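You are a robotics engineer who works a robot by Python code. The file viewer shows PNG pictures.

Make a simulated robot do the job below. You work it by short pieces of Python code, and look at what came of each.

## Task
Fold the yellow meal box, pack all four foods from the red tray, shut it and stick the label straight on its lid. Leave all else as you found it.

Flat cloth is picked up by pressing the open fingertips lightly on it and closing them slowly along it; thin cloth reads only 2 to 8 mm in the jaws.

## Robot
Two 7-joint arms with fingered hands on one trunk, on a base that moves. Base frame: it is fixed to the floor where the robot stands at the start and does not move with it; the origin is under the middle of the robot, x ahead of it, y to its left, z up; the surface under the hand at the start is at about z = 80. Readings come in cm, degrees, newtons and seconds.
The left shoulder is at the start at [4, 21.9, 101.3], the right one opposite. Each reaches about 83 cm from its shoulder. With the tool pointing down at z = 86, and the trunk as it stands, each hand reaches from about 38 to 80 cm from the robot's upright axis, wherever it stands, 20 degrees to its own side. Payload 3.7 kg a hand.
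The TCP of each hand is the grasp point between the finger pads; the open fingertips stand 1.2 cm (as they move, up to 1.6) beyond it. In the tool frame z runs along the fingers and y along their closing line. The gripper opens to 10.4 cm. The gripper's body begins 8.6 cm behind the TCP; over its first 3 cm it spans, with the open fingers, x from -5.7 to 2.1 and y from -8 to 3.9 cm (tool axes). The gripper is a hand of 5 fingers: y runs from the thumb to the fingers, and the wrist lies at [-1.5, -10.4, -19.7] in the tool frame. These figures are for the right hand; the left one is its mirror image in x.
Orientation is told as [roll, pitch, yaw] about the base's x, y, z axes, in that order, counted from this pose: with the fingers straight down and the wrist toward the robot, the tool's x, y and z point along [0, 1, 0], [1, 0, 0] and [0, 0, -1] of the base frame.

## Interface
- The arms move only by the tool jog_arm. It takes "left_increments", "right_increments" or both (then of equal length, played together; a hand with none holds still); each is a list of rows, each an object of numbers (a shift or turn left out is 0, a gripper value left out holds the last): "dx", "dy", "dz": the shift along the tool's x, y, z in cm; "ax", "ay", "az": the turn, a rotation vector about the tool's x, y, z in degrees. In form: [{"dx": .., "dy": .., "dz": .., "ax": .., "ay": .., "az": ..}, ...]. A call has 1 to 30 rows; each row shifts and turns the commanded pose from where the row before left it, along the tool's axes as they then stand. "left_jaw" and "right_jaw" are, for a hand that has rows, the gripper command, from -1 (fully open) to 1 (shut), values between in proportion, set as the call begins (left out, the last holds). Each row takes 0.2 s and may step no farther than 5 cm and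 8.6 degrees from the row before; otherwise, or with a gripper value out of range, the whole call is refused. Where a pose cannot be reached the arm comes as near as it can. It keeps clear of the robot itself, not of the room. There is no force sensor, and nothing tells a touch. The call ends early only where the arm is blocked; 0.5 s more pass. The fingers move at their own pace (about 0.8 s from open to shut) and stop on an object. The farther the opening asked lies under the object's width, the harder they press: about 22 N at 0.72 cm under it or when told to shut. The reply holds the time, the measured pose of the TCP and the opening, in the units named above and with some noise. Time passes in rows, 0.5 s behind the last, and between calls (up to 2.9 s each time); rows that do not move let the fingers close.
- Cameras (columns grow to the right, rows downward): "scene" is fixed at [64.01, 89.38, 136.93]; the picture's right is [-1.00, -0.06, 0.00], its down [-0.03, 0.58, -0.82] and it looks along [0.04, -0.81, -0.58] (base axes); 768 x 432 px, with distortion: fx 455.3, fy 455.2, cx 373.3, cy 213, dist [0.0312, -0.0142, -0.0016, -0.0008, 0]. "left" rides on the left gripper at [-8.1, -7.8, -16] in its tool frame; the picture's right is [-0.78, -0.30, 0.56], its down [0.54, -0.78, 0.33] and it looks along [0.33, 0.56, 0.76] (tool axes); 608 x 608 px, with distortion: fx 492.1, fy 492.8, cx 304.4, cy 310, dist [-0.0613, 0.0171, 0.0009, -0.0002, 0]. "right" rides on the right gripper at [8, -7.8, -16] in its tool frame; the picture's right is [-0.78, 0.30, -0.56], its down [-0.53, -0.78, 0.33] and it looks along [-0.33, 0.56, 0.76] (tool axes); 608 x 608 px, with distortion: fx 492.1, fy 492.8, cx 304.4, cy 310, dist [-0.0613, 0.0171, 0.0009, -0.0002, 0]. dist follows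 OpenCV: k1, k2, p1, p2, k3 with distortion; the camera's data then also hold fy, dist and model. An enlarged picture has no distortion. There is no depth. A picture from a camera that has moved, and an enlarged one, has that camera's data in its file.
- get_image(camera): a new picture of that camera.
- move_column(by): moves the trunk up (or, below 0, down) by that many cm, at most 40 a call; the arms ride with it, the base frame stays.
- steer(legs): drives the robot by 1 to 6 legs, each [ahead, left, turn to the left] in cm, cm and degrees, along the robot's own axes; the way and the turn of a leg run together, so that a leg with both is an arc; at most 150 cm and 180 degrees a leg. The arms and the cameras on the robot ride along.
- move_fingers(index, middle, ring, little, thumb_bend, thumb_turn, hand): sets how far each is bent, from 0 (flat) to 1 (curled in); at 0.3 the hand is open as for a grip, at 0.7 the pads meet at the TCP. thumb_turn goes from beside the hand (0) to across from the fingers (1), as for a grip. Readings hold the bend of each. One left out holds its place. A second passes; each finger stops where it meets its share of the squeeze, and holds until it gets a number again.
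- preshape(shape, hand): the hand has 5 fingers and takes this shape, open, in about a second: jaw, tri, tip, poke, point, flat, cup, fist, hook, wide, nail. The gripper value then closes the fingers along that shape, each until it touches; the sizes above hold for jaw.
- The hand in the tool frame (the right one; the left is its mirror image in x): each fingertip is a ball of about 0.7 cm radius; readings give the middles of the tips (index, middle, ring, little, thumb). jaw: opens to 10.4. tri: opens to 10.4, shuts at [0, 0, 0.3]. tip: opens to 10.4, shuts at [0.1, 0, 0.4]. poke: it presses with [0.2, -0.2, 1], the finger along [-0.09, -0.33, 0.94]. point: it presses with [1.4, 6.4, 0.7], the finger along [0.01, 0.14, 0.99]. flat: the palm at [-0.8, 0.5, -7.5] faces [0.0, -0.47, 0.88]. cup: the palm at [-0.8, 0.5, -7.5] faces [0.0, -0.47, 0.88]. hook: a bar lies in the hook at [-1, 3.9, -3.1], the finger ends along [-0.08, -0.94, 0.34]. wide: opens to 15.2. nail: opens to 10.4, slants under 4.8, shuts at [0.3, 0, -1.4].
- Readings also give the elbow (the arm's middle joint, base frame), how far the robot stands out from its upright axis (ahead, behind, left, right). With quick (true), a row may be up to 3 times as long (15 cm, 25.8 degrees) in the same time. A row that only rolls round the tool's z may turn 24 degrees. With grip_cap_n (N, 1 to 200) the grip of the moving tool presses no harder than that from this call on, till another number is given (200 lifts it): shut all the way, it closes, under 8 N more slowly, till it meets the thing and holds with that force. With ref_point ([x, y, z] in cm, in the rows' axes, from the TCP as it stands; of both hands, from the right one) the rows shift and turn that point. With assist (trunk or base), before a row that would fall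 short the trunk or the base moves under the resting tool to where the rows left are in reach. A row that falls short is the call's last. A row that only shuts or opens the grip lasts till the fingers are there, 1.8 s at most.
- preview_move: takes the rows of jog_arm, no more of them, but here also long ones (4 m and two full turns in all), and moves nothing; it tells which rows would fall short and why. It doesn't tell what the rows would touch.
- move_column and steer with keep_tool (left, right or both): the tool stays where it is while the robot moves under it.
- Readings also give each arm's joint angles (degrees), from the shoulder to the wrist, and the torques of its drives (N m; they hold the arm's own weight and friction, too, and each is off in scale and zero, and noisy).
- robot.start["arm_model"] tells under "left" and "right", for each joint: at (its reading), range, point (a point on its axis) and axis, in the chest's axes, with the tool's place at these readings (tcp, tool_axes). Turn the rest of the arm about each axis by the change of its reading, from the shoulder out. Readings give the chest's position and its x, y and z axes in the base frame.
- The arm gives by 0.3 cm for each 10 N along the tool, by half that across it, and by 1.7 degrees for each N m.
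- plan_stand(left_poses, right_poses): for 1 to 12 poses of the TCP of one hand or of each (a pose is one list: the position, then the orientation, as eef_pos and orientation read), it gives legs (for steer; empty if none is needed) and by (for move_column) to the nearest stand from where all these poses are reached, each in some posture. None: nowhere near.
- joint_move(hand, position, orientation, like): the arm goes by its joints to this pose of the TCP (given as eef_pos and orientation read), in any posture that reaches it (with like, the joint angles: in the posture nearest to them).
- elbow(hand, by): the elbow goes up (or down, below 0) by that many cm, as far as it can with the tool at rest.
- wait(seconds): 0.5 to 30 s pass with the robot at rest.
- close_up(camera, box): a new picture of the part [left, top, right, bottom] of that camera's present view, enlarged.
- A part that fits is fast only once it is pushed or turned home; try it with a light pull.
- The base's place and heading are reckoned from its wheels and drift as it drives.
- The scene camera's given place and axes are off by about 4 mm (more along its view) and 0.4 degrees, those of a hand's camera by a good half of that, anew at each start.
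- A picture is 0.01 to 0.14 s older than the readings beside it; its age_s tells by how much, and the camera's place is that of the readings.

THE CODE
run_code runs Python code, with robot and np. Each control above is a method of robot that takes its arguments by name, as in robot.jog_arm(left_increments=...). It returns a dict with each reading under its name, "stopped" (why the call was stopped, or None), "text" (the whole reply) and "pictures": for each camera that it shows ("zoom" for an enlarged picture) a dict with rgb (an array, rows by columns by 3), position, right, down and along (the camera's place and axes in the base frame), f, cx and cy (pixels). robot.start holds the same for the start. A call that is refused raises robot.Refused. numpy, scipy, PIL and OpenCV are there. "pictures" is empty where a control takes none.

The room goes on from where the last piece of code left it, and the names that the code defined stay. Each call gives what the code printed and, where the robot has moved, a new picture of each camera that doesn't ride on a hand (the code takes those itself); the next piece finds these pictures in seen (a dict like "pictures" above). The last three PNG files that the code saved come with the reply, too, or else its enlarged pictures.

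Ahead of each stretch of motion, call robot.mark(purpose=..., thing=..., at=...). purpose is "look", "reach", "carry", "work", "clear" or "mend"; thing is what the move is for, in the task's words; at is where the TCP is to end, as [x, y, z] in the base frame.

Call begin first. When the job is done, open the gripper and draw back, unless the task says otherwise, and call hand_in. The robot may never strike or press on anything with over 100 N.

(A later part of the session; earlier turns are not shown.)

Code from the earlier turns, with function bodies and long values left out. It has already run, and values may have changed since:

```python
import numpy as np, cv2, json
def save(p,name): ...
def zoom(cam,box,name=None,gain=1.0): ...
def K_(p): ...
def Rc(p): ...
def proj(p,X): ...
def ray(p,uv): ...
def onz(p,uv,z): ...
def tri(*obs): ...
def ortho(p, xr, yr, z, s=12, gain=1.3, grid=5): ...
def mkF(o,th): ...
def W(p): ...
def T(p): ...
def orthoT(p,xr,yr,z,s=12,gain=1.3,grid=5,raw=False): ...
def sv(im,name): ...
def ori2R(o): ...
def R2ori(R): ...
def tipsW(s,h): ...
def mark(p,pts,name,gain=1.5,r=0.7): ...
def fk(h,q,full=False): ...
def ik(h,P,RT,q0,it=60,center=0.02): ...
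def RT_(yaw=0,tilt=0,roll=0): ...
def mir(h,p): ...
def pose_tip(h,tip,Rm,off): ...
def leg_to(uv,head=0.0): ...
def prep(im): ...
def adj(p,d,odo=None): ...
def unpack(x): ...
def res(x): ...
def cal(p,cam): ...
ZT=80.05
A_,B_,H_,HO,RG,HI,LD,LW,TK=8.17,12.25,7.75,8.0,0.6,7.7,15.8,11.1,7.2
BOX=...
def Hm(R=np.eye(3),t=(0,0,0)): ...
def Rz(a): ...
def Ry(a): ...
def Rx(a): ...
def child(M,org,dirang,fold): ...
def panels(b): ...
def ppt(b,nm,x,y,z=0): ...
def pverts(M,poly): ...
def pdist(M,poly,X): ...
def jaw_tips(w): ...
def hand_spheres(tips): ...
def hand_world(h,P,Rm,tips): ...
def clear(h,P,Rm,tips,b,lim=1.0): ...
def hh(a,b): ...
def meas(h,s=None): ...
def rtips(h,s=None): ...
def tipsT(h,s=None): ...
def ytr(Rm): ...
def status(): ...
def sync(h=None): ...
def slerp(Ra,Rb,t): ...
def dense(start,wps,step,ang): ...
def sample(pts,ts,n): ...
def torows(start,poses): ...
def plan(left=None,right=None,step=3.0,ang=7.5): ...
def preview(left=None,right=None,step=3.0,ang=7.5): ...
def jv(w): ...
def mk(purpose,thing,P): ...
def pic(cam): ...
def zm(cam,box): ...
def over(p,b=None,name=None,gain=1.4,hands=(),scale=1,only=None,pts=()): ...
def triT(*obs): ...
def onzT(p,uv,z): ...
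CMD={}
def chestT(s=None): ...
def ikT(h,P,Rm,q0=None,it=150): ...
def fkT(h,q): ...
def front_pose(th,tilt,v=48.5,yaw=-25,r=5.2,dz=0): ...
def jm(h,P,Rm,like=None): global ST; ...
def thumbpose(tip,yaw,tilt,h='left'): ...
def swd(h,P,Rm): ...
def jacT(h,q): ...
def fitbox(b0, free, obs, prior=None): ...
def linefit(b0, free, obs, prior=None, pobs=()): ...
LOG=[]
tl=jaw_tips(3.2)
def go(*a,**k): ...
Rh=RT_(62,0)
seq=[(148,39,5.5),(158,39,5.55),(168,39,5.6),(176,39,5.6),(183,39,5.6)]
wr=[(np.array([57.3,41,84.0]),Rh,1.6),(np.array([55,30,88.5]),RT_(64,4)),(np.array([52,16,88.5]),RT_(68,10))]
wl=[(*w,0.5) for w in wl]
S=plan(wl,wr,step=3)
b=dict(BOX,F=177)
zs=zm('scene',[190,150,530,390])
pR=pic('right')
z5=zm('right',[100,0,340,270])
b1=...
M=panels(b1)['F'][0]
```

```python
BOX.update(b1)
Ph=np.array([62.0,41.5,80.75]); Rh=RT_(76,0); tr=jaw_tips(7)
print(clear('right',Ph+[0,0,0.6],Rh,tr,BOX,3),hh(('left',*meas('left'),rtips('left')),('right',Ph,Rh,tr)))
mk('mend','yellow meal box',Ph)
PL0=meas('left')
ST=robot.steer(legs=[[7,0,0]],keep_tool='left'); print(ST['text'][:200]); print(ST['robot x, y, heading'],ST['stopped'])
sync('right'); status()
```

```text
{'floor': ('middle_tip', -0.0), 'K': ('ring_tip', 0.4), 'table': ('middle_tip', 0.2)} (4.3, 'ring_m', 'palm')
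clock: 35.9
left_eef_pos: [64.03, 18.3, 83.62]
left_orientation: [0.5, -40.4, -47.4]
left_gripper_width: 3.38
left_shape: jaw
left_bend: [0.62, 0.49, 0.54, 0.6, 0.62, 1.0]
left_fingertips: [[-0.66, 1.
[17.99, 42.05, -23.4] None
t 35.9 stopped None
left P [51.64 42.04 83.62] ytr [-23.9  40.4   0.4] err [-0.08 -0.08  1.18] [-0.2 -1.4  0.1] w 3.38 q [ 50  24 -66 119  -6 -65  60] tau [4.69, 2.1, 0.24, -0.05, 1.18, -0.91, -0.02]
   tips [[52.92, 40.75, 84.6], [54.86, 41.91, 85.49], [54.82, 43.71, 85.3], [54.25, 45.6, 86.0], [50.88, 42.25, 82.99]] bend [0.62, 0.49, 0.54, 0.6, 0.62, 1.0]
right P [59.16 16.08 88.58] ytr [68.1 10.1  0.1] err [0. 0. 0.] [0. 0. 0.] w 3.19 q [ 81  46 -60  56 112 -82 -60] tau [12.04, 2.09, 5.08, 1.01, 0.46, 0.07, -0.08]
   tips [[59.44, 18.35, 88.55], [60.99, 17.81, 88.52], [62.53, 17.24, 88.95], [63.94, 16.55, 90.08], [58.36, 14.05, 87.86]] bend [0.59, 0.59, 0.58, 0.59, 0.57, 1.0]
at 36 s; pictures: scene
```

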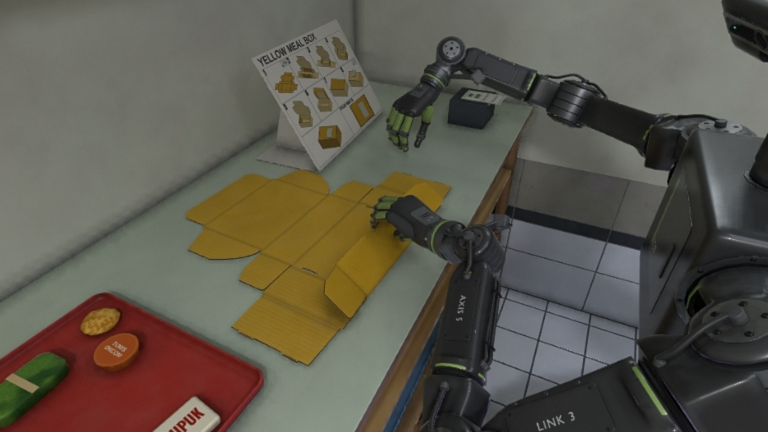

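```python
wr=[(np.array([62,34,86.5]),RT_(74,2)),(np.array([62,41.5,83.0]),Rh,2.5),(Ph,Rh,0.7)]
for P2,R2 in plan(None,wr)['right']: print(P2,clear('right',P2,R2,tr,BOX,2),hh(('left',*meas('left'),rtips('left')),('right',P2,R2,tr)))
mk('mend','yellow meal box',Ph)
go(None,wr,rj=jv(7))
zs=zm('scene',[190,150,530,390]); over(zs,BOX,'a.png'); pR=pic('right'); over(pR,BOX,'b.png')
```

```text
[59.61 18.93 88.25] {} (17.9, 'index_m', 'index_m')
[60.07 21.79 87.92] {} (15.4, 'index_m', 'index_m')
[60.52 24.64 87.59] {} (13.2, 'index_m', 'index_m')
[60.97 27.5  87.25] {} (10.9, 'middle_m', 'index_m')
[61.42 30.36 86.92] {} (8.9, 'middle_m', 'index_m')
[61.88 33.21 86.59] {} (7.5, 'middle_tip', 'index_m')
[62.   35.59 85.76] {} (6.5, 'middle_tip', 'index_m')
[62.   37.79 84.73] {} (6.1, 'middle_tip', 'index_m')
[62.   39.99 83.7 ] {} (5.6, 'ring_m', 'palm')
[62.   41.5  82.79] {'floor': ('middle_tip', 1.4), 'K': ('ring_tip', 1.8), 'table': ('middle_tip', 1.6)} (5.1, 'little_m', 'palm')
[62.   41.5  82.11] {'floor': ('middle_tip', 0.8), 'K': ('ring_tip', 1.2), 'table': ('middle_tip', 1.0)} (4.9, 'little_m', 'palm')
[62.   41.5  81.43] {'floor': ('middle_tip', 0.1), 'K': ('ring_tip', 0.5), 'table': ('middle_tip', 0.3)} (4.7, 'ring_m', 'palm')
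[62.   41.5  80.75] {'floor': ('middle_tip', -0.6), 'K': ('ring_tip', -0.2), 'table': ('middle_tip', -0.4)} (4.5, 'ring_m', 'palm')
t 39.0 stopped None
left P [51.74 42.01 84.22] ytr [-24.2  41.3   0.5] err [ 0.01 -0.11  1.78] [-0.5 -2.3 -0.2] w 3.26 q [ 50  24 -65 119  -5 -65  60] tau [8.3, 2.43, 2.98, 1.52, 0.19, -0.79, -0.03]
   tips [[53.22, 40.61, 85.44], [54.53, 41.95, 85.84], [54.58, 43.76, 85.78], [54.32, 45.56, 86.62], [50.66, 42.32, 83.01]] bend [0.59, 0.52, 0.57, 0.6, 0.61, 1.0]
right P [61.85 41.85 81.45] ytr [75.9  0.4 -0.5] err [-0.15  0.35  0.7 ] [ 0.3 -0.6 -0.1] w 6.65 q [ 83  15 -71  49 100 -71 -47] tau [8.18, -0.61, 0.82, -0.18, -0.44, -0.62, -0.19]
   tips [[62.24, 46.04, 81.06], [63.85, 45.55, 81.24], [65.6, 45.23, 81.43], [67.07, 45.07, 82.81], [60.78, 37.58, 81.12]] bend [0.44, 0.44, 0.43, 0.43, 0.45, 0.99]
at 39 s; pictures: scene, a.png, b.png
```

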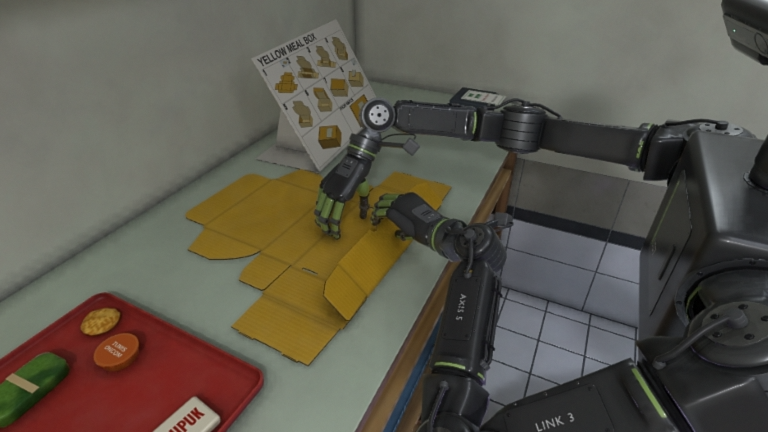

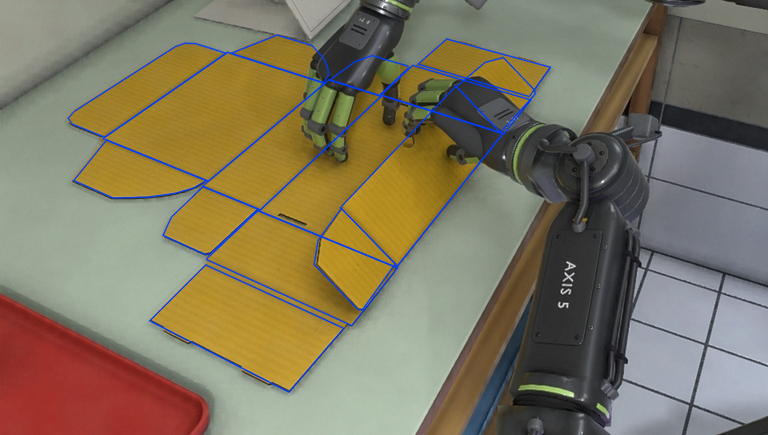

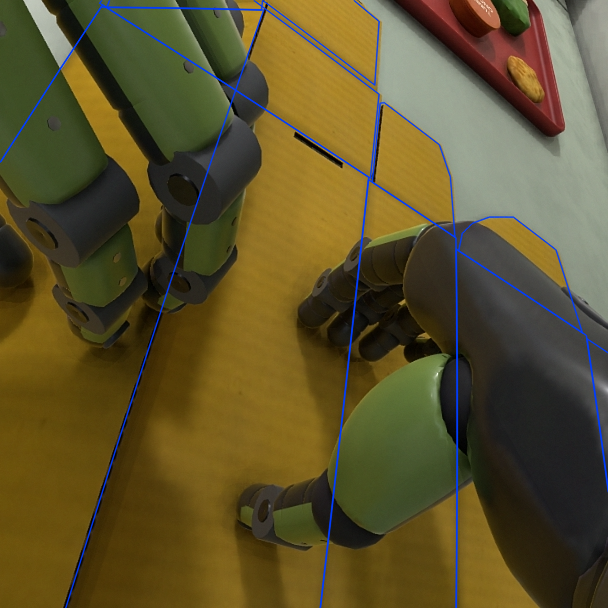

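```python
print([ (l['clock'],l['chest position']) for l in LOG])
P,Rm=meas('left'); CMD['left']=(P-np.array([0,0,0.6]),RT_(-24,40.4))
wl=[(np.array([49.5,42.5,87.3]),RT_(-20,36),2.0),(np.array([47.5,43.5,89.5]),RT_(-12,26),2.0)]
mk('work','yellow meal box',wl[-1][0])
go(wl,None,lj=jv(6))
b=dict(BOX,F=75)
zs=zm('scene',[190,150,530,390]); over(zs,b,'a.png'); pR=pic('right'); over(pR,b,'b.png'); pL=pic('left'); over(pL,b,'c.png',only=['F','floor','eFR'])
```

```text
[(27.0, [11.71, 44.98, 100.96]), (29.1, [11.68, 45.06, 101.04]), (32.6, [11.51, 44.93, 101.18]), (39.0, [18.14, 42.12, 100.91])]
t 40.3 stopped None
left P [47.61 43.64 89.42] ytr [-12.2  26.1   0.4] err [ 0.11  0.14 -0.08] [ 0.3 -0.2 -0.2] w 5.96 q [  60   13  -59  124   10 -102   57] tau [13.44, -1.35, 4.76, 2.43, -0.94, 0.5, 0.02]
   tips [[50.88, 42.31, 90.68], [51.3, 43.98, 90.71], [51.53, 45.68, 91.14], [51.5, 47.09, 92.28], [44.44, 44.39, 87.46]] bend [0.47, 0.47, 0.47, 0.46, 0.47, 1.0]
right P [61.89 41.88 81.48] ytr [76.   0.4 -0.3] err [-0.11  0.38  0.73] [ 0.3 -0.4 -0. ] w 6.78 q [ 82  15 -71  49 100 -71 -47] tau [7.52, 0.19, 0.73, -0.13, -0.55, -0.39, -0.38]
   tips [[62.26, 46.06, 81.1], [63.93, 45.54, 81.17], [65.63, 45.26, 81.45], [67.11, 45.1, 82.82], [60.8, 37.7, 81.15]] bend [0.44, 0.44, 0.43, 0.43, 0.45, 0.99]
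at 40 s; pictures: scene, a.png, b.png, c.png
```

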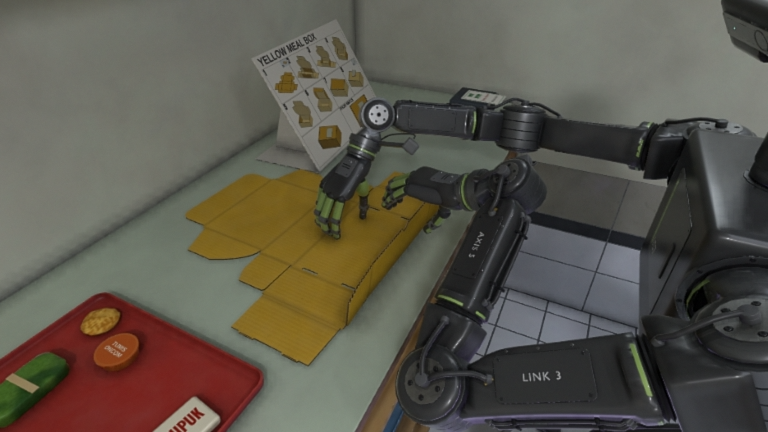

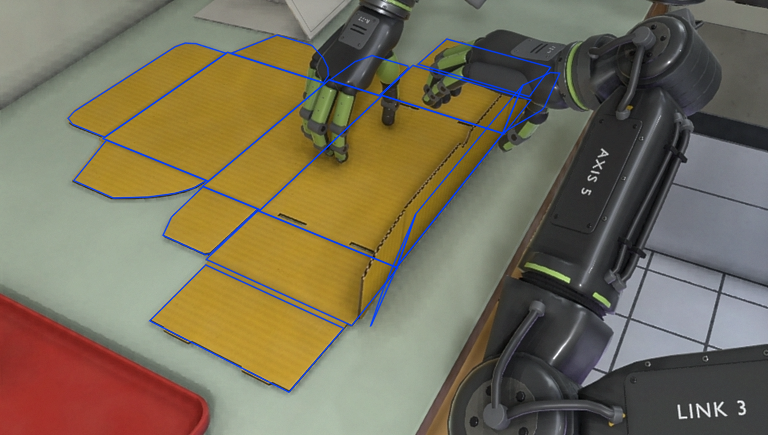

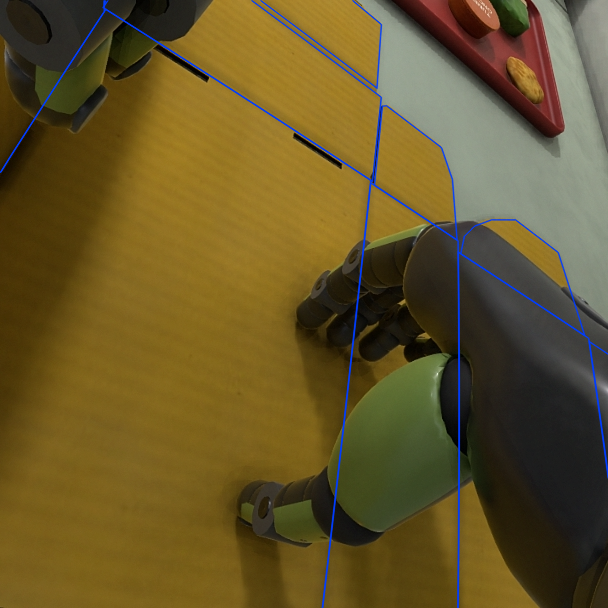

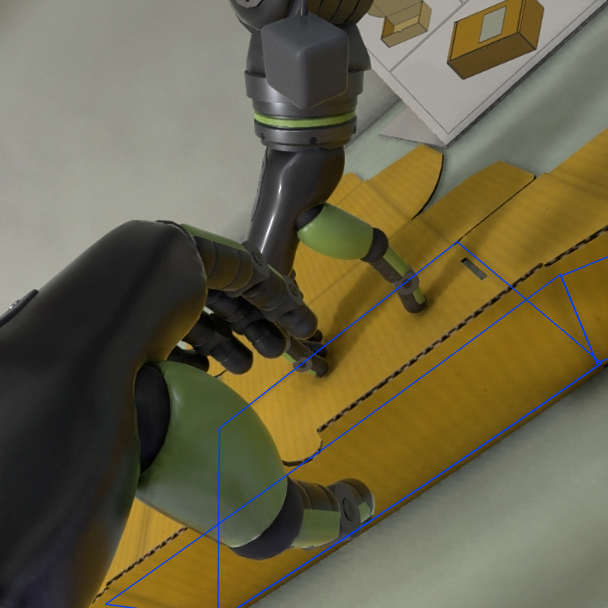

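```python
b1=linefit(dict(BOX,F=86,eFL=0,eFR=0),['F','eFL','eFR','u'],[(pL,'F',(H_,-12),(H_,12),[(340,416),(450,333),(525,275),(150,556)]),(zs,'F',(H_,-12),(H_,12),[(400,221),(450,158),(490,108)]),(pL,'eFR',(0,-7.65),(5.3,-7.25),[(590,236)])],
  pobs=[(zs,'eFL',7.75,6.1,(361,277)),(zs,'eFL',7.75,.65,(359,316))],prior=dict(u=0.2))
over(zs,b1,'a.png'); over(pL,b1,'c.png',only=['F','floor','eFR'])
```

```text
{'F': 82.06, 'eFL': -1.56, 'eFR': -3.71, 'u': 57.21} res cm [ 0.04  0.   -0.04  0.1   0.2  -0.02 -0.21  0.    0.04  0.06 -0.22  0.18]
at 40 s; pictures: a.png, c.png
```

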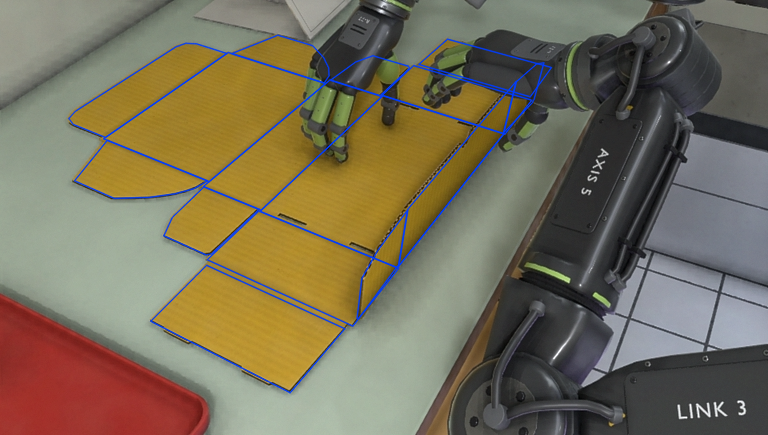

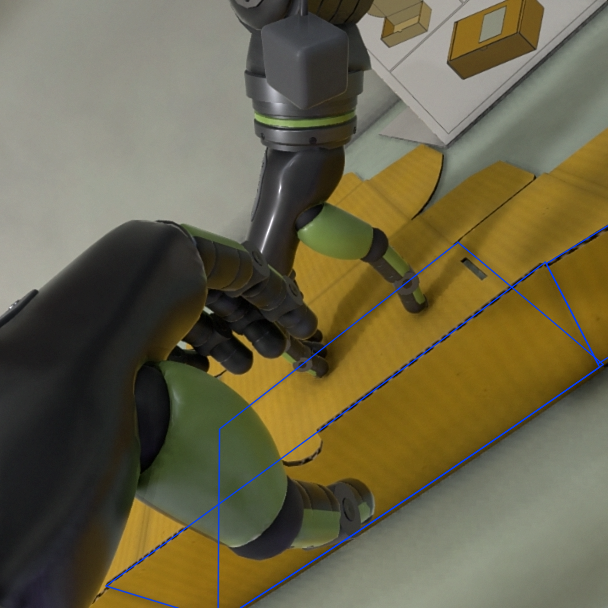

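```python
BOX.update(b1)
Pp=ppt(BOX,'F',4.5,1.2); print(Pp)
for yaw,tilt in [(-6,10),(-8,16),(-10,20)]:
    Rp=RT_(yaw,tilt); print(yaw,tilt,clear('left',Pp,Rp,jaw_tips(3),BOX,2),hh(('left',Pp,Rp,jaw_tips(6)),('right',*meas('right'),rtips('right'))))
    wl=[(Pp,Rp),(Pp+[-10,0.5,11],RT_(yaw+3.4,tilt-4)),(Pp+[-11.3,0.5,0],RT_(yaw+3.4,tilt))]
    preview(wl,None)
```

```text
[48.36 44.14 84.61]
-6 10 {'F': ('index_tip', 1.4)} (4.8, 'palm', 'camera')
rows 11 every row is in reach
left fingertips at the last pose, as now bent (base frame): [[54.8, 24.4, 84.8], [55.5, 25.9, 84.8], [56.3, 27.4, 85.3], [56.9, 28.7, 86.5], [48.4, 28.1, 83.6]]
-8 16 {'F': ('thumb_tip', 1.4)} (5.1, 'palm', 'camera')
rows 11 every row is in reach
left fingertips at the last pose, as now bent (base frame): [[54.7, 24.3, 85.2], [55.4, 25.8, 85.2], [56.2, 27.3, 85.6], [56.7, 28.6, 86.9], [48.5, 28.2, 83.2]]
-10 20 {'F': ('thumb_tip', 1.3)} (5.4, 'palm', 'camera')
rows 11 every row is in reach
left fingertips at the last pose, as now bent (base frame): [[54.5, 24.2, 85.5], [55.4, 25.7, 85.5], [56.2, 27.2, 85.9], [56.7, 28.5, 87.1], [48.7, 28.2, 83.0]]
at 40 s; pictures: scene
```

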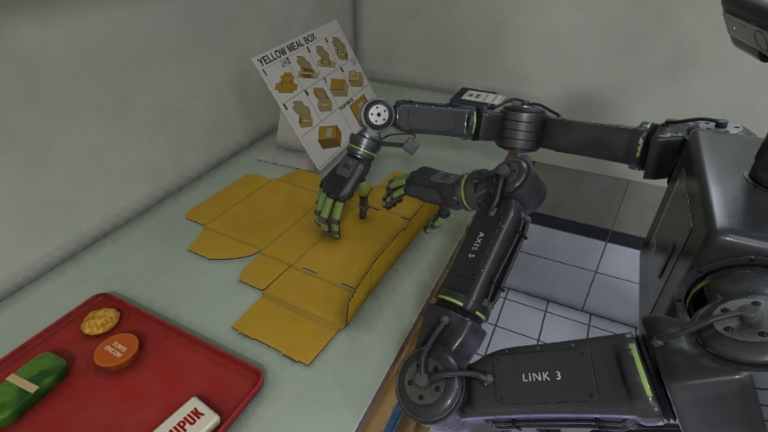

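```python
Pp=ppt(BOX,'F',4.3,5.8); Rp=RT_(-5,10); print(Pp)
wr=[(np.array([61.5,40,85.5]),RT_(76,0),2.0),(np.array([58,24,89]),RT_(72,8)),(np.array([54,8,89]),RT_(68,15))]
wl=[(np.array([47.7,42.5,88.5]),RT_(-9,20),0.5),(Pp,Rp,0.7)]
S=plan(wl,wr)
for (P,Rm),(P2,R2) in zip(S['left'],S['right']): print(P,P2,hh(('left',P,Rm,jaw_tips(5)),('right',P2,R2,jaw_tips(7))),clear('right',P2,R2,jaw_tips(7),BOX,1.5),clear('left',P,Rm,jaw_tips(4),BOX,1.5))
mk('reach','yellow meal box',Pp)
go(wl,wr,lj=jv(4),quiet=True)
go([CMD['left']],None,lj=1)
pL=pic('left'); over(pL,BOX,'c.png',only=['F','floor','eFR'])
```

```text
[48.11 39.55 84.41]
[47.55 43.25 89.25] [61.81 40.92 82.59] (4.8, 'palm', 'camera') {'floor': ('middle_tip', 1.2), 'table': ('middle_tip', 1.4)} {}
[47.6 43.  89. ] [61.61 40.34 84.43] (5.5, 'palm', 'camera') {} {}
[47.65 42.74 88.74] [61.24 38.83 85.76] (6.9, 'palm', 'camera') {} {}
[47.7  42.49 88.49] [60.64 36.05 86.36] (7.3, 'middle_p', 'palm') {} {}
[47.74 42.2  88.08] [60.03 33.27 86.97] (7.8, 'index_p', 'palm') {} {}
[47.78 41.9  87.67] [59.42 30.49 87.58] (8.7, 'index_m', 'index_p') {} {}
[47.83 41.61 87.26] [58.81 27.71 88.19] (9.8, 'index_p', 'index_p') {} {}
[47.87 41.31 86.85] [58.2  24.93 88.8 ] (11.4, 'index_p', 'index_p') {} {}
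[47.91 41.02 86.45] [57.53 22.12 89.  ] (13.2, 'index_p', 'index_m') {} {}
[47.95 40.73 86.04] [56.82 19.3  89.  ] (15.2, 'index_p', 'index_m') {} {}
[47.99 40.43 85.63] [56.12 16.47 89.  ] (17.4, 'index_p', 'index_m') {} {}
[48.03 40.14 85.22] [55.41 13.65 89.  ] (19.7, 'palm', 'index_m') {} {}
[48.07 39.84 84.82] [54.71 10.82 89.  ] (21.8, 'palm', 'index_m') {} {}
[48.11 39.55 84.41] [54.  8. 89.] (24.1, 'palm', 'index_m') {} {}
t 46.2 stopped None
left P [48.16 39.53 84.37] ytr [-5.2 10.1  0.4] err [ 0.05 -0.02 -0.04] [ 0.4 -0.1 -0.2] w 0.1 q [  76    9  -75  107   32 -101   78] tau [13.88, -0.68, 6.37, 1.53, -0.98, 0.14, 0.08]
   tips [[48.78, 38.93, 84.17], [48.9, 40.54, 84.17], [48.93, 42.32, 84.4], [48.7, 43.68, 85.59], [47.53, 39.48, 83.98]] bend [0.71, 0.71, 0.71, 0.71, 0.7, 1.0]
right P [53.8   7.83 88.86] ytr [68.1 15.   0. ] err [-0.2  -0.17 -0.14] [-0.   0.   0.1] w 6.9 q [ 76  59 -54  60 120 -87 -66] tau [10.16, 3.44, 5.61, 1.13, 0.57, 0.0, -0.06]
   tips [[54.86, 11.9, 89.53], [56.42, 11.25, 89.57], [57.92, 10.55, 89.88], [59.24, 9.86, 91.24], [52.22, 4.04, 87.45]] bend [0.43, 0.43, 0.43, 0.43, 0.44, 0.99]
at 46 s; pictures: scene, c.png
```

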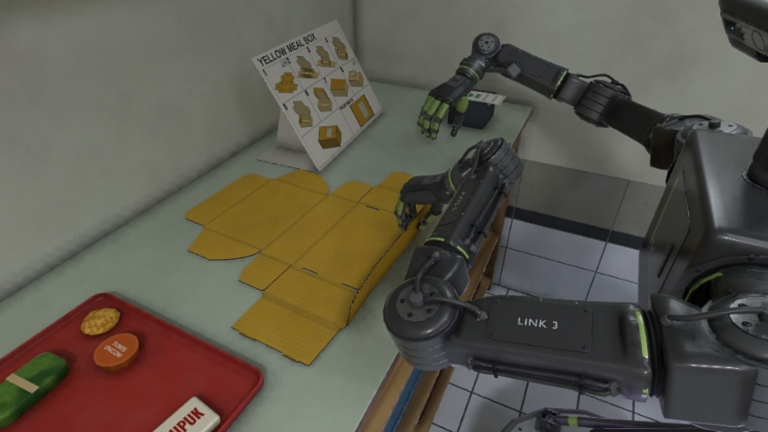

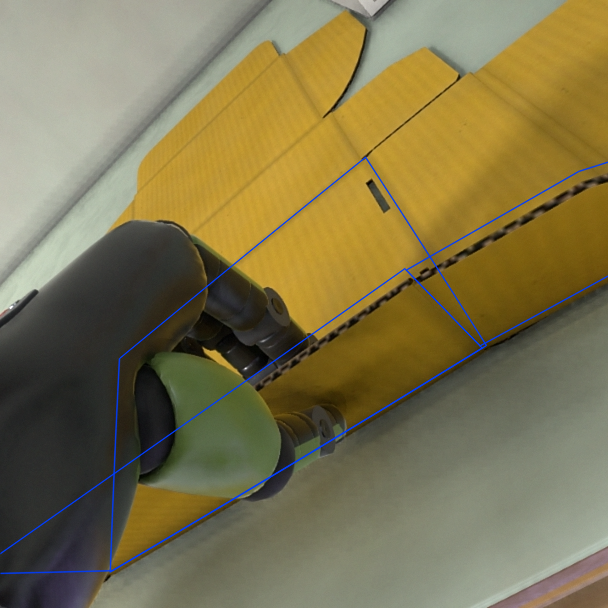

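```python
wl=[(np.array([46.3,39.6,86.5]),RT_(-3.5,9),1.5),(np.array([43.3,39.6,94.8]),RT_(-1.6,4),2.2)]
preview(wl,None)
mk('reach','yellow meal box',[58,28,82])
ST=robot.move_fingers(index=0,middle=0,ring=0,little=0,thumb_bend=0,thumb_turn=0,hand='right')
print(rtips('right'),ST['right_bend'])
mk('carry','yellow meal box',wl[-1][0])
go(wl,None)
zs=zm('scene',[190,110,530,390]); over(zs,None,'a.png',hands=[]); pR=pic('right'); over(pR,None,'b.png'); over(zm('scene',[370,60,530,170]),None,'c.png',hands=['right'])
```

```text
rows 6 every row is in reach
left fingertips at the last pose, as now bent (base frame): [[55.7, 18.6, 94.5], [56.4, 20.1, 94.6], [56.9, 21.8, 94.7], [57.4, 23.1, 96.0], [54.7, 19.6, 94.6]]
[[ 1.01  8.18 -0.96]
 [-1.11  8.7  -0.79]
 [-3.02  8.7  -1.52]
 [-4.7   5.82 -1.95]
 [ 4.31 -7.76 -1.53]] [0.13, 0.14, 0.11, 0.27, 0.0, 0.7]
t 49.3 stopped None
left P [43.18 39.58 94.82] ytr [-1.5  4.   0.6] err [-0.12 -0.02  0.02] [ 0.6 -0.   0.1] w 0.0 q [ 103    8  -78  106   65 -103   91] tau [13.39, 0.6, 6.46, -1.45, -1.01, 0.0, 0.01]
   tips [[43.71, 38.52, 94.46], [43.68, 40.73, 94.53], [43.55, 42.32, 94.83], [43.54, 43.79, 96.06], [42.52, 39.39, 94.42]] bend [0.7, 0.71, 0.71, 0.72, 0.7, 1.0]
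right P [53.77  7.81 88.88] ytr [68.1 15.   0. ] err [-0.23 -0.19 -0.12] [-0.   0.   0.1] w 16.57 q [ 76  60 -55  60 120 -86 -66] tau [9.87, 2.93, 5.46, 0.64, 0.5, 0.01, -0.13]
   tips [[55.9, 16.26, 93.71], [58.41, 16.4, 93.54], [60.0, 14.71, 93.69], [60.55, 11.27, 93.01], [42.45, 4.28, 92.39]] bend [0.0, 0.0, 0.0, 0.16, 0.04, 0.29]
at 49 s; pictures: scene, a.png, b.png, c.png
```

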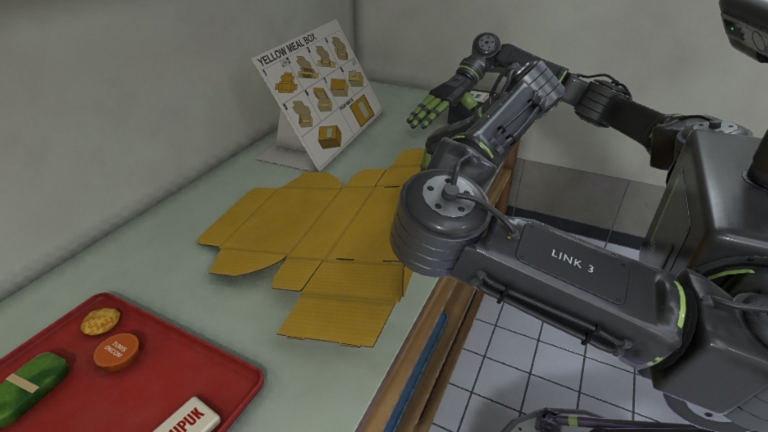

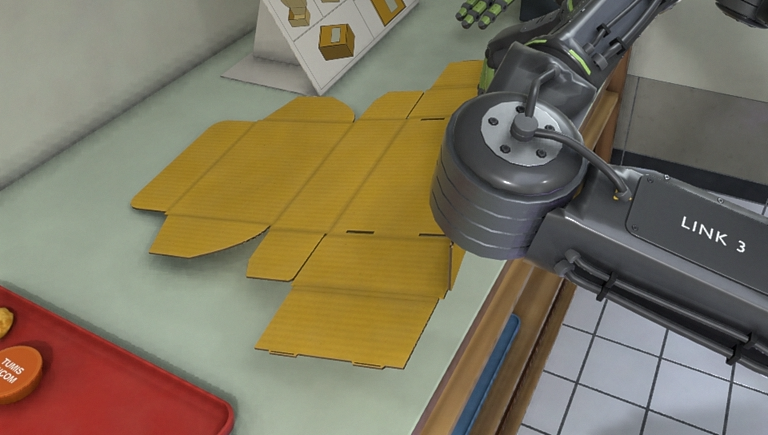

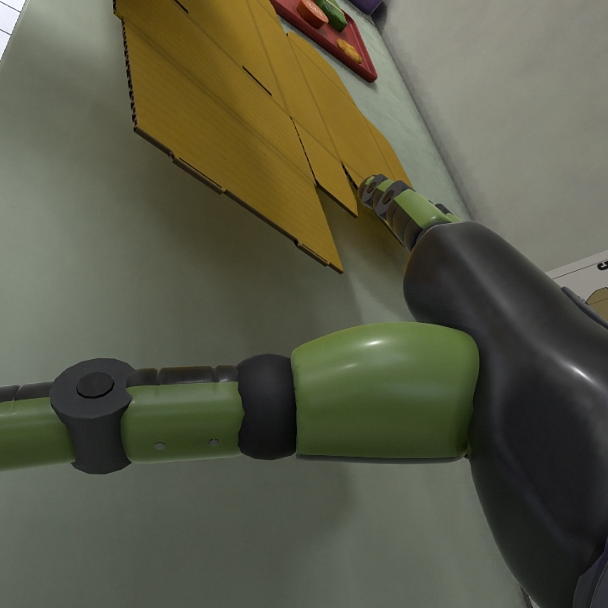

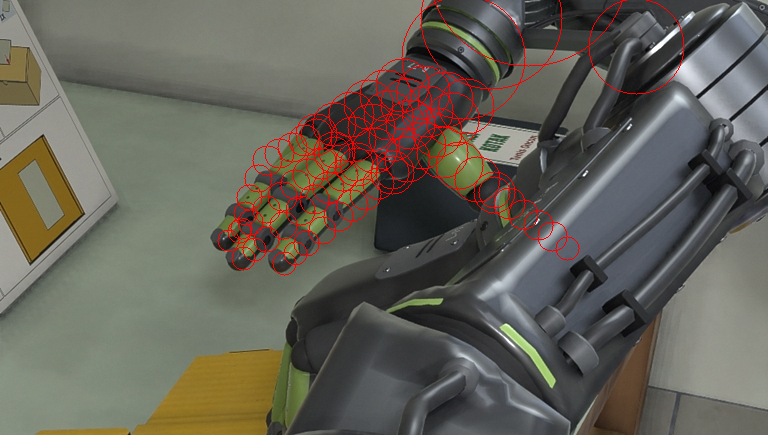

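```python
ST=robot.preshape(shape='flat',hand='right'); print(rtips('right'),ST['right_bend'])
b0=dict(BOX,u=51,v=45.3,yaw=0,z=88,pitch=14,F=82,K=4,L=2,T=0,eFL=-2,eFR=-3)
b1=fitbox(b0,['u','v','yaw','z','pitch','roll','K','L','oL','oR'],[
 (zs,'iL',HI,-7.6,(256,347)),(zs,'iL',HI,7.6,(404,368)),(zs,'dL',7,-12.8,(149,251)),(zs,'dL',7,-6.9,(188,257)),(zs,'eKL',7.75,-6.1,(246,275)),
 (zs,'dR',7,12.8,(299,97)),(zs,'iR',HI,7.6,(448,63)),(zs,'L',LD,LW,(166,212)),(zs,'floor',A_,B_,(326,234)),(zs,'eKR',7.75,6.1,(388,93)),
 (pR,'iR',HI,-7.6,(134,128)),(pR,'iR',HI,7.6,(343,270)),(pR,'eKR',7.75,.65,(357,214))],prior=dict(oL=5,oR=5,K=5,L=5))
over(zs,b1,'a.png'); pR=pic('right'); over(pR,b1,'b.png')
for nm,x,y in [('K',H_,-12),('L',3,-11.1),('dR',7,6.9),('dR',7,12.8),('eKR',7.75,6.1),('eKR',7.75,.65),('iR',HI,7.6),('floor',-A_,-B_),('T',TK,0)]: print(nm,x,y,ppt(b1,nm,x,y))
```

```text
[[ 1.17  9.59 -2.43]
 [-1.1  10.57 -1.99]
 [-3.21  9.67 -2.39]
 [-5.4   7.18 -3.19]
 [ 4.79  5.35 -4.63]] [0.01, 0.0, 0.0, 0.04, 0.34, 0.11]
{'u': 50.66, 'v': 45.58, 'yaw': 4.77, 'z': 88.65, 'pitch': 14.69, 'roll': -1.07, 'K': 1.86, 'L': 2.17, 'oL': -0.51, 'oR': 0.67} res cm [0.21 0.02 0.06 0.17 0.14 0.08 0.23 0.04 0.15 0.09 0.16 0.26 3.5 ]
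K 7.75 -12 [67.12 34.92 85.08]
L 3 -11.1 [69.98 36.06 84.51]
dR 7 6.9 [74.41 29.41 83.91]
dR 7 12.8 [80.19 29.9  82.82]
eKR 7.75 6.1 [66.2  27.01 85.58]
eKR 7.75 0.65 [60.91 26.57 86.79]
iR 7.7 7.6 [60.54 17.76 87.42]
floor -8.17 -12.25 [43.86 32.72 90.94]
T 7.2 0 [88.59 48.78 80.61]
at 50 s; pictures: scene, a.png, b.png
```

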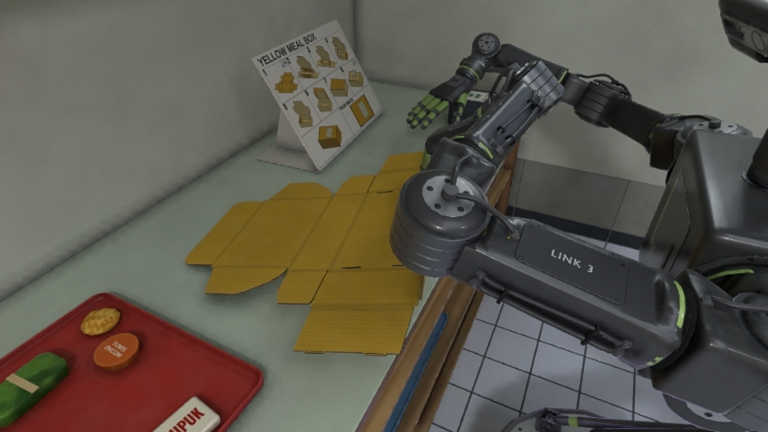

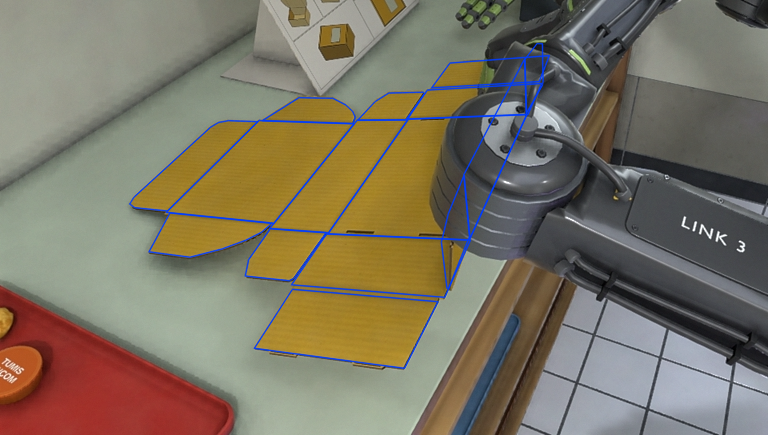

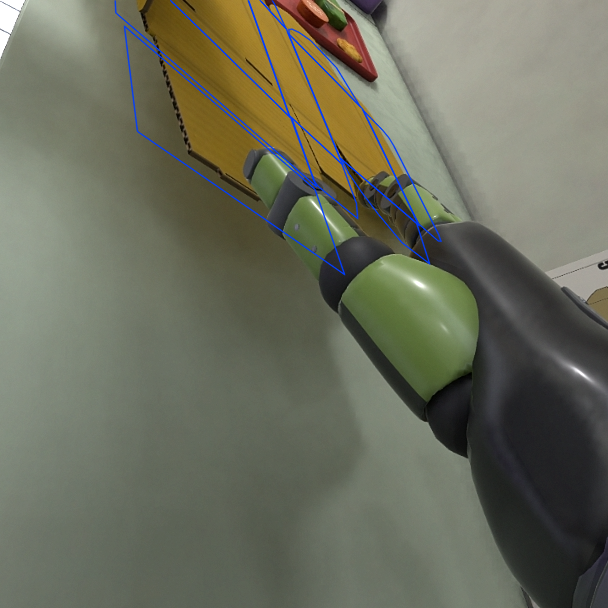

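```python
zs=zm('scene',[170,130,510,380]); over(zs,None,'a.png'); pL=pic('left'); over(pL,None,'b.png'); status()
```

```text
t 50.2 stopped None
left P [43.22 39.59 94.79] ytr [-1.6  4.2  0.5] err [-0.08 -0.01 -0.01] [ 0.5 -0.2  0. ] w 0.0 q [ 103    8  -78  106   65 -103   91] tau [13.34, 0.89, 6.42, -1.17, -0.96, -0.07, 0.07]
   tips [[43.95, 39.27, 94.39], [43.72, 40.74, 94.5], [43.48, 42.3, 94.82], [43.49, 43.78, 96.18], [42.67, 39.67, 94.54]] bend [0.7, 0.71, 0.71, 0.72, 0.7, 1.0]
right P [53.78  7.83 88.86] ytr [67.9 14.8  0. ] err [-0.22 -0.17 -0.14] [-0.2  0.1 -0.1] w 9.6 q [ 76  60 -55  60 120 -86 -66] tau [10.16, 2.94, 5.06, 0.79, 0.63, 0.08, -0.07]
   tips [[55.95, 16.29, 93.66], [58.46, 16.41, 93.48], [60.05, 14.72, 93.64], [61.09, 11.48, 93.78], [50.85, 13.33, 94.7]] bend [0.01, 0.0, 0.0, 0.04, 0.34, 0.11]
at 50 s; pictures: a.png, b.png
```

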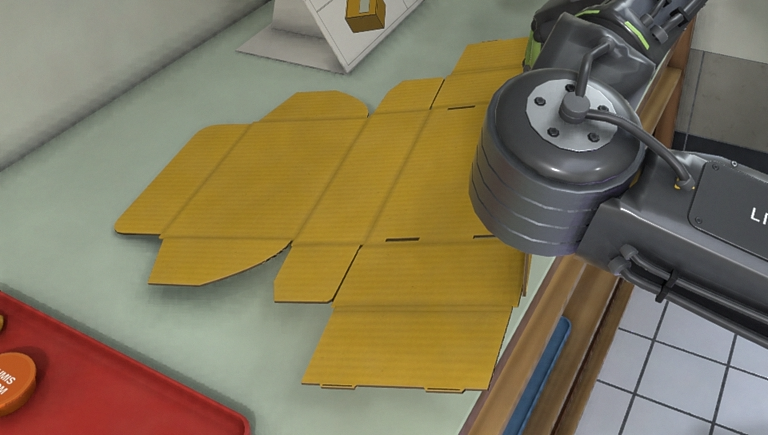

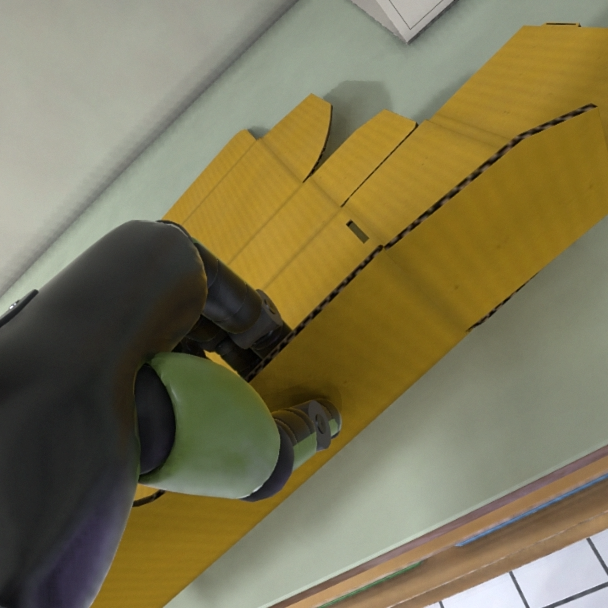

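```python
b1=fitbox(dict(b1,yaw=12),['u','v','yaw','z','pitch','roll','K','L','F'],[
 (zs,'iL',HI,-7.6,(302,382)),(zs,'iL',HI,7.6,(488,388)),(zs,'dL',7,-12.8,(149,282)),(zs,'dL',7,-6.9,(199,284)),(zs,'eKL',7.75,-6.1,(274,301)),
 (zs,'dR',7,12.8,(298,92)),(zs,'iR',HI,7.6,(468,45)),(zs,'L',LD,LW,(160,236)),(zs,'floor',A_,B_,(361,245)),(zs,'eKR',7.75,6.1,(404,81)),
 (pL,'iR',HI,7.6,(524,27)),(pL,'dR',7,12.8,(312,95)),(pL,'eKR',7.75,6.1,(388,110)),(pL,'F',H_,12.05,(381,246)),(pL,'eFR',7.75,-6.1,(595,104))],prior=dict(K=5,L=5))
over(zs,b1,'a.png'); over(pL,b1,'b.png')
M=panels(b1)['F'][0]; print((tipsT('left')-M[:3,3])@M[:3,:3]); print((meas('left')[0]-M[:3,3])@M[:3,:3])
for nm,x,y in [('K',H_,-12),('dR',7,12.8),('dL',7,-12.8),('T',TK,8.8),('T',TK,-8.8)]: print(nm,x,y,ppt(b1,nm,x,y))
```

```text
{'u': 49.87, 'v': 47.07, 'yaw': 11.5, 'z': 88.8, 'pitch': 15.28, 'roll': 0.43, 'K': 2.19, 'L': 2.05, 'F': 73.09} res cm [0.18 0.1  0.12 0.11 0.13 0.19 0.06 0.17 0.24 0.14 0.1  0.01 0.21 0.05 0.17]
[[ 3.47  6.43  0.64]
 [ 3.57  4.95  0.71]
 [ 3.87  3.37  0.8 ]
 [ 5.22  1.91  1.13]
 [ 3.65  5.78 -0.53]]
[ 3.88  5.98 -0.  ]
K 7.75 -12 [67.36 38.38 84.8 ]
dR 7 12.8 [80.87 34.9  82.31]
dL 7 -12.8 [73.72 70.38 82.57]
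T 7.2 8.8 [85.37 63.26 80.55]
T 7.2 -8.8 [88.85 46.   80.42]
at 50 s; pictures: a.png, b.png
```

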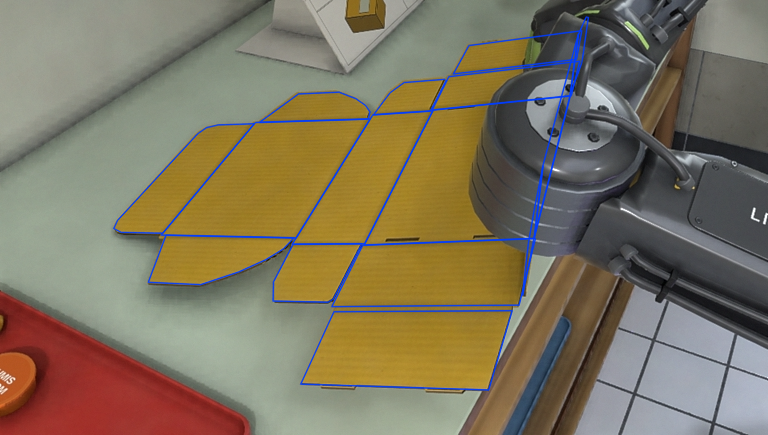

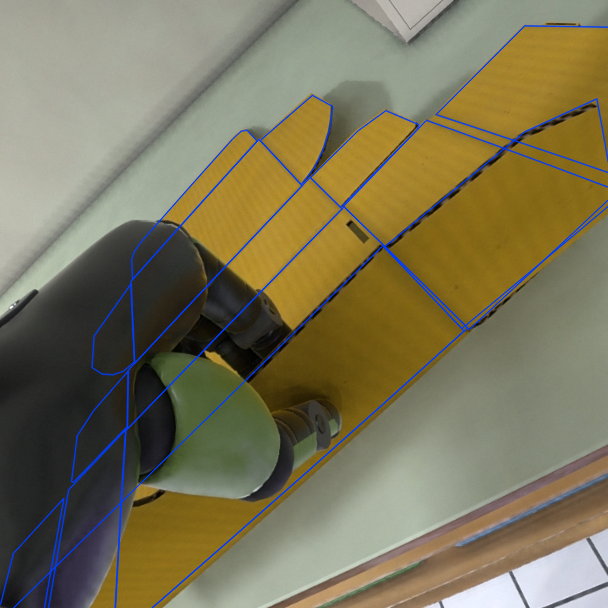

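```python
FLAT=rtips('right').copy()
def Bp(b,x,y,z):  # level box frame
    return np.array([b['u'],b['v'],ZT])+Rz(b['yaw'])@np.array([x,y,z])
def moveb(b,piv,dyaw,dp):
    c=np.array([b['u'],b['v'],b['z']]); c=piv+Rz(dyaw)@(c-piv)+np.array(dp)
    return dict(b,u=c[0],v=c[1],z=c[2],yaw=b['yaw']+dyaw)
Pl,Rl=meas('left')
Pl2=np.array([41.3,42.6,94.8]); bl=moveb(b1,Pl,-21.5,Pl2-Pl)
print('lifted',{k:round(bl[k],1) for k in ['u','v','yaw']},[ppt(bl,*a) for a in [('T',5.3,-10.8),('dR',7,12.8),('T',TK,0)]])
bd=dict(BOX,u=49.37,v=47.0,yaw=-10,F=82,eFL=-2,eFR=-3)
def flatpose(b,x,y,z,yaw,tilt,roll=0,f=0,h='right'): return pose_tip(h,Bp(b,x,y,z),RT_(b['yaw']+yaw,tilt,roll),FLAT[f])
for y in [-24,-20,-17,-14.5,-13.5]:
    P,Rm=flatpose(bd,17.6,y,1.35,76,21)
    print(y,P,swd('right',P,Rm),clear('right',P,Rm,FLAT,bl,2.5),'| down',clear('right',P,Rm,FLAT,dict(bd,K=10,dR=15,eKR=10),2).get('iR'))
```

```text
lifted {'u': np.float64(50.2), 'v': np.float64(47.1), 'yaw': -10.0} [array([83.92, 30.2 , 80.78]), array([74.61, 24.44, 82.32]), array([87.65, 40.51, 80.49])]
-24 [60.32 12.45 75.69] 58.6 {'table': ('little_tip', 0.5)} | down None
-20 [61.01 16.39 75.69] 57.5 {'table': ('little_tip', 0.5)} | down None
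-17 [61.53 19.34 75.69] 56.8 {'eKR': ('index_p', 2.3), 'dR': ('ring_tip', 1.5), 'table': ('little_tip', 0.5)} | down None
-14.5 [61.97 21.8  75.69] 56.4 {'eKR': ('index_p', 1.2), 'dR': ('little_m', 0.7), 'table': ('little_tip', 0.5)} | down None
-13.5 [62.14 22.79 75.69] 56.3 {'eKR': ('index_p', 0.9), 'dR': ('little_m', -0.2), 'iR': ('camera', 2.0), 'table': ('little_tip', 0.5)} | down None
at 50 s; pictures: none, as the robot has not moved
```

```python
Rl2=Rz(-20.5)@CMD['left'][1]
wl=[(Pl2,Rl2,0.7)]
wr=[flatpose(bd,14.5,-29,8,77,18),flatpose(bd,17.6,-25,2.5,76,21)]
S=plan(wl,wr,step=2.5,ang=3.0); n=len(S['left'])
for i,((P,Rm),(P2,R2)) in enumerate(zip(S['left'],S['right'])):
    bb=moveb(b1,Pl,-21.5*(i+1)/n,(Pl2-Pl)*(i+1)/n); print(i,P2,swd('right',P2,R2),clear('right',P2,R2,FLAT,bb,3))
preview(wl,wr,step=2.5,ang=3.0)
```

```text
0 [54.76  7.93 87.06] 55.4 {}
1 [55.51  7.85 85.11] 56.0 {}
2 [56.27  7.78 83.17] 56.7 {'iR': ('index_tip', 2.6)}
3 [57.2   8.54 81.53] 57.1 {'iR': ('index_tip', 2.2)}
4 [58.18  9.51 79.97] 57.6 {'iR': ('thumb_tip', 2.8)}
5 [59.16 10.49 78.41] 58.1 {'iR': ('thumb_tip', 3.0)}
6 [60.14 11.46 76.84] 58.7 {'table': ('little_tip', 1.6)}
rows 7 every row is in reach
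left fingertips at the last pose, as now bent (base frame): [[55.0, 22.2, 94.5], [55.9, 23.3, 94.5], [56.8, 24.7, 94.8], [57.8, 25.7, 96.1], [54.3, 23.3, 94.6]]
right fingertips at the last pose, as now bent (base frame): [[64.7, -6.7, 82.6], [67.1, -7.7, 82.5], [67.8, -9.9, 82.5], [67.4, -13.3, 82.4], [58.8, -7.3, 83.0]]
at 50 s; pictures: scene
```

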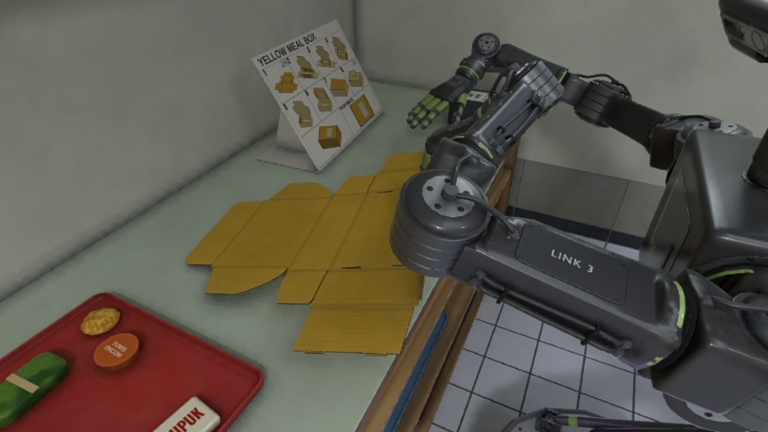

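```python
wr=[(*flatpose(bd,12.5,-30.5,11,77,17),1.0),flatpose(bd,15.5,-29,6,77,19),flatpose(bd,17.6,-25,2.5,76,21)]
mk('carry','yellow meal box',Pl2)
go(wl,wr,step=2.5,ang=3.0)
zs=zm('scene',[170,110,510,380]); over(zs,bl,'a.png'); pL=pic('left'); over(pL,bl,'b.png'); pR=pic('right'); over(pR,bl,'c.png')
```

```text
t 52.5 stopped None
left P [41.21 42.72 94.75] ytr [-21.8   4.    0.5] err [-0.09  0.12 -0.05] [ 0.5 -0.2  0.3] w 0.0 q [103  21 -77 117  69 -90  74] tau [13.04, 0.08, 6.74, -1.44, -0.82, 0.2, 0.04]
   tips [[41.79, 42.17, 94.35], [42.0, 43.66, 94.44], [42.19, 45.24, 94.82], [42.91, 46.56, 96.14], [40.65, 42.82, 94.54]] bend [0.7, 0.71, 0.72, 0.72, 0.7, 1.0]
right P [59.95 11.51 76.67] ytr [66.  20.7  0. ] err [-0.2   0.04 -0.17] [-0.3  0.1 -0. ] w 9.6 q [ 66  46 -52  41 121 -78 -82] tau [11.37, 5.32, 4.87, 1.92, 0.7, -0.18, -0.04]
   tips [[62.18, 19.39, 82.33], [64.69, 19.45, 82.27], [66.21, 17.69, 82.32], [67.21, 14.53, 82.45], [57.67, 16.44, 83.09]] bend [0.01, 0.0, 0.0, 0.01, 0.32, 0.0]
at 52 s; pictures: scene, a.png, b.png, c.png
```

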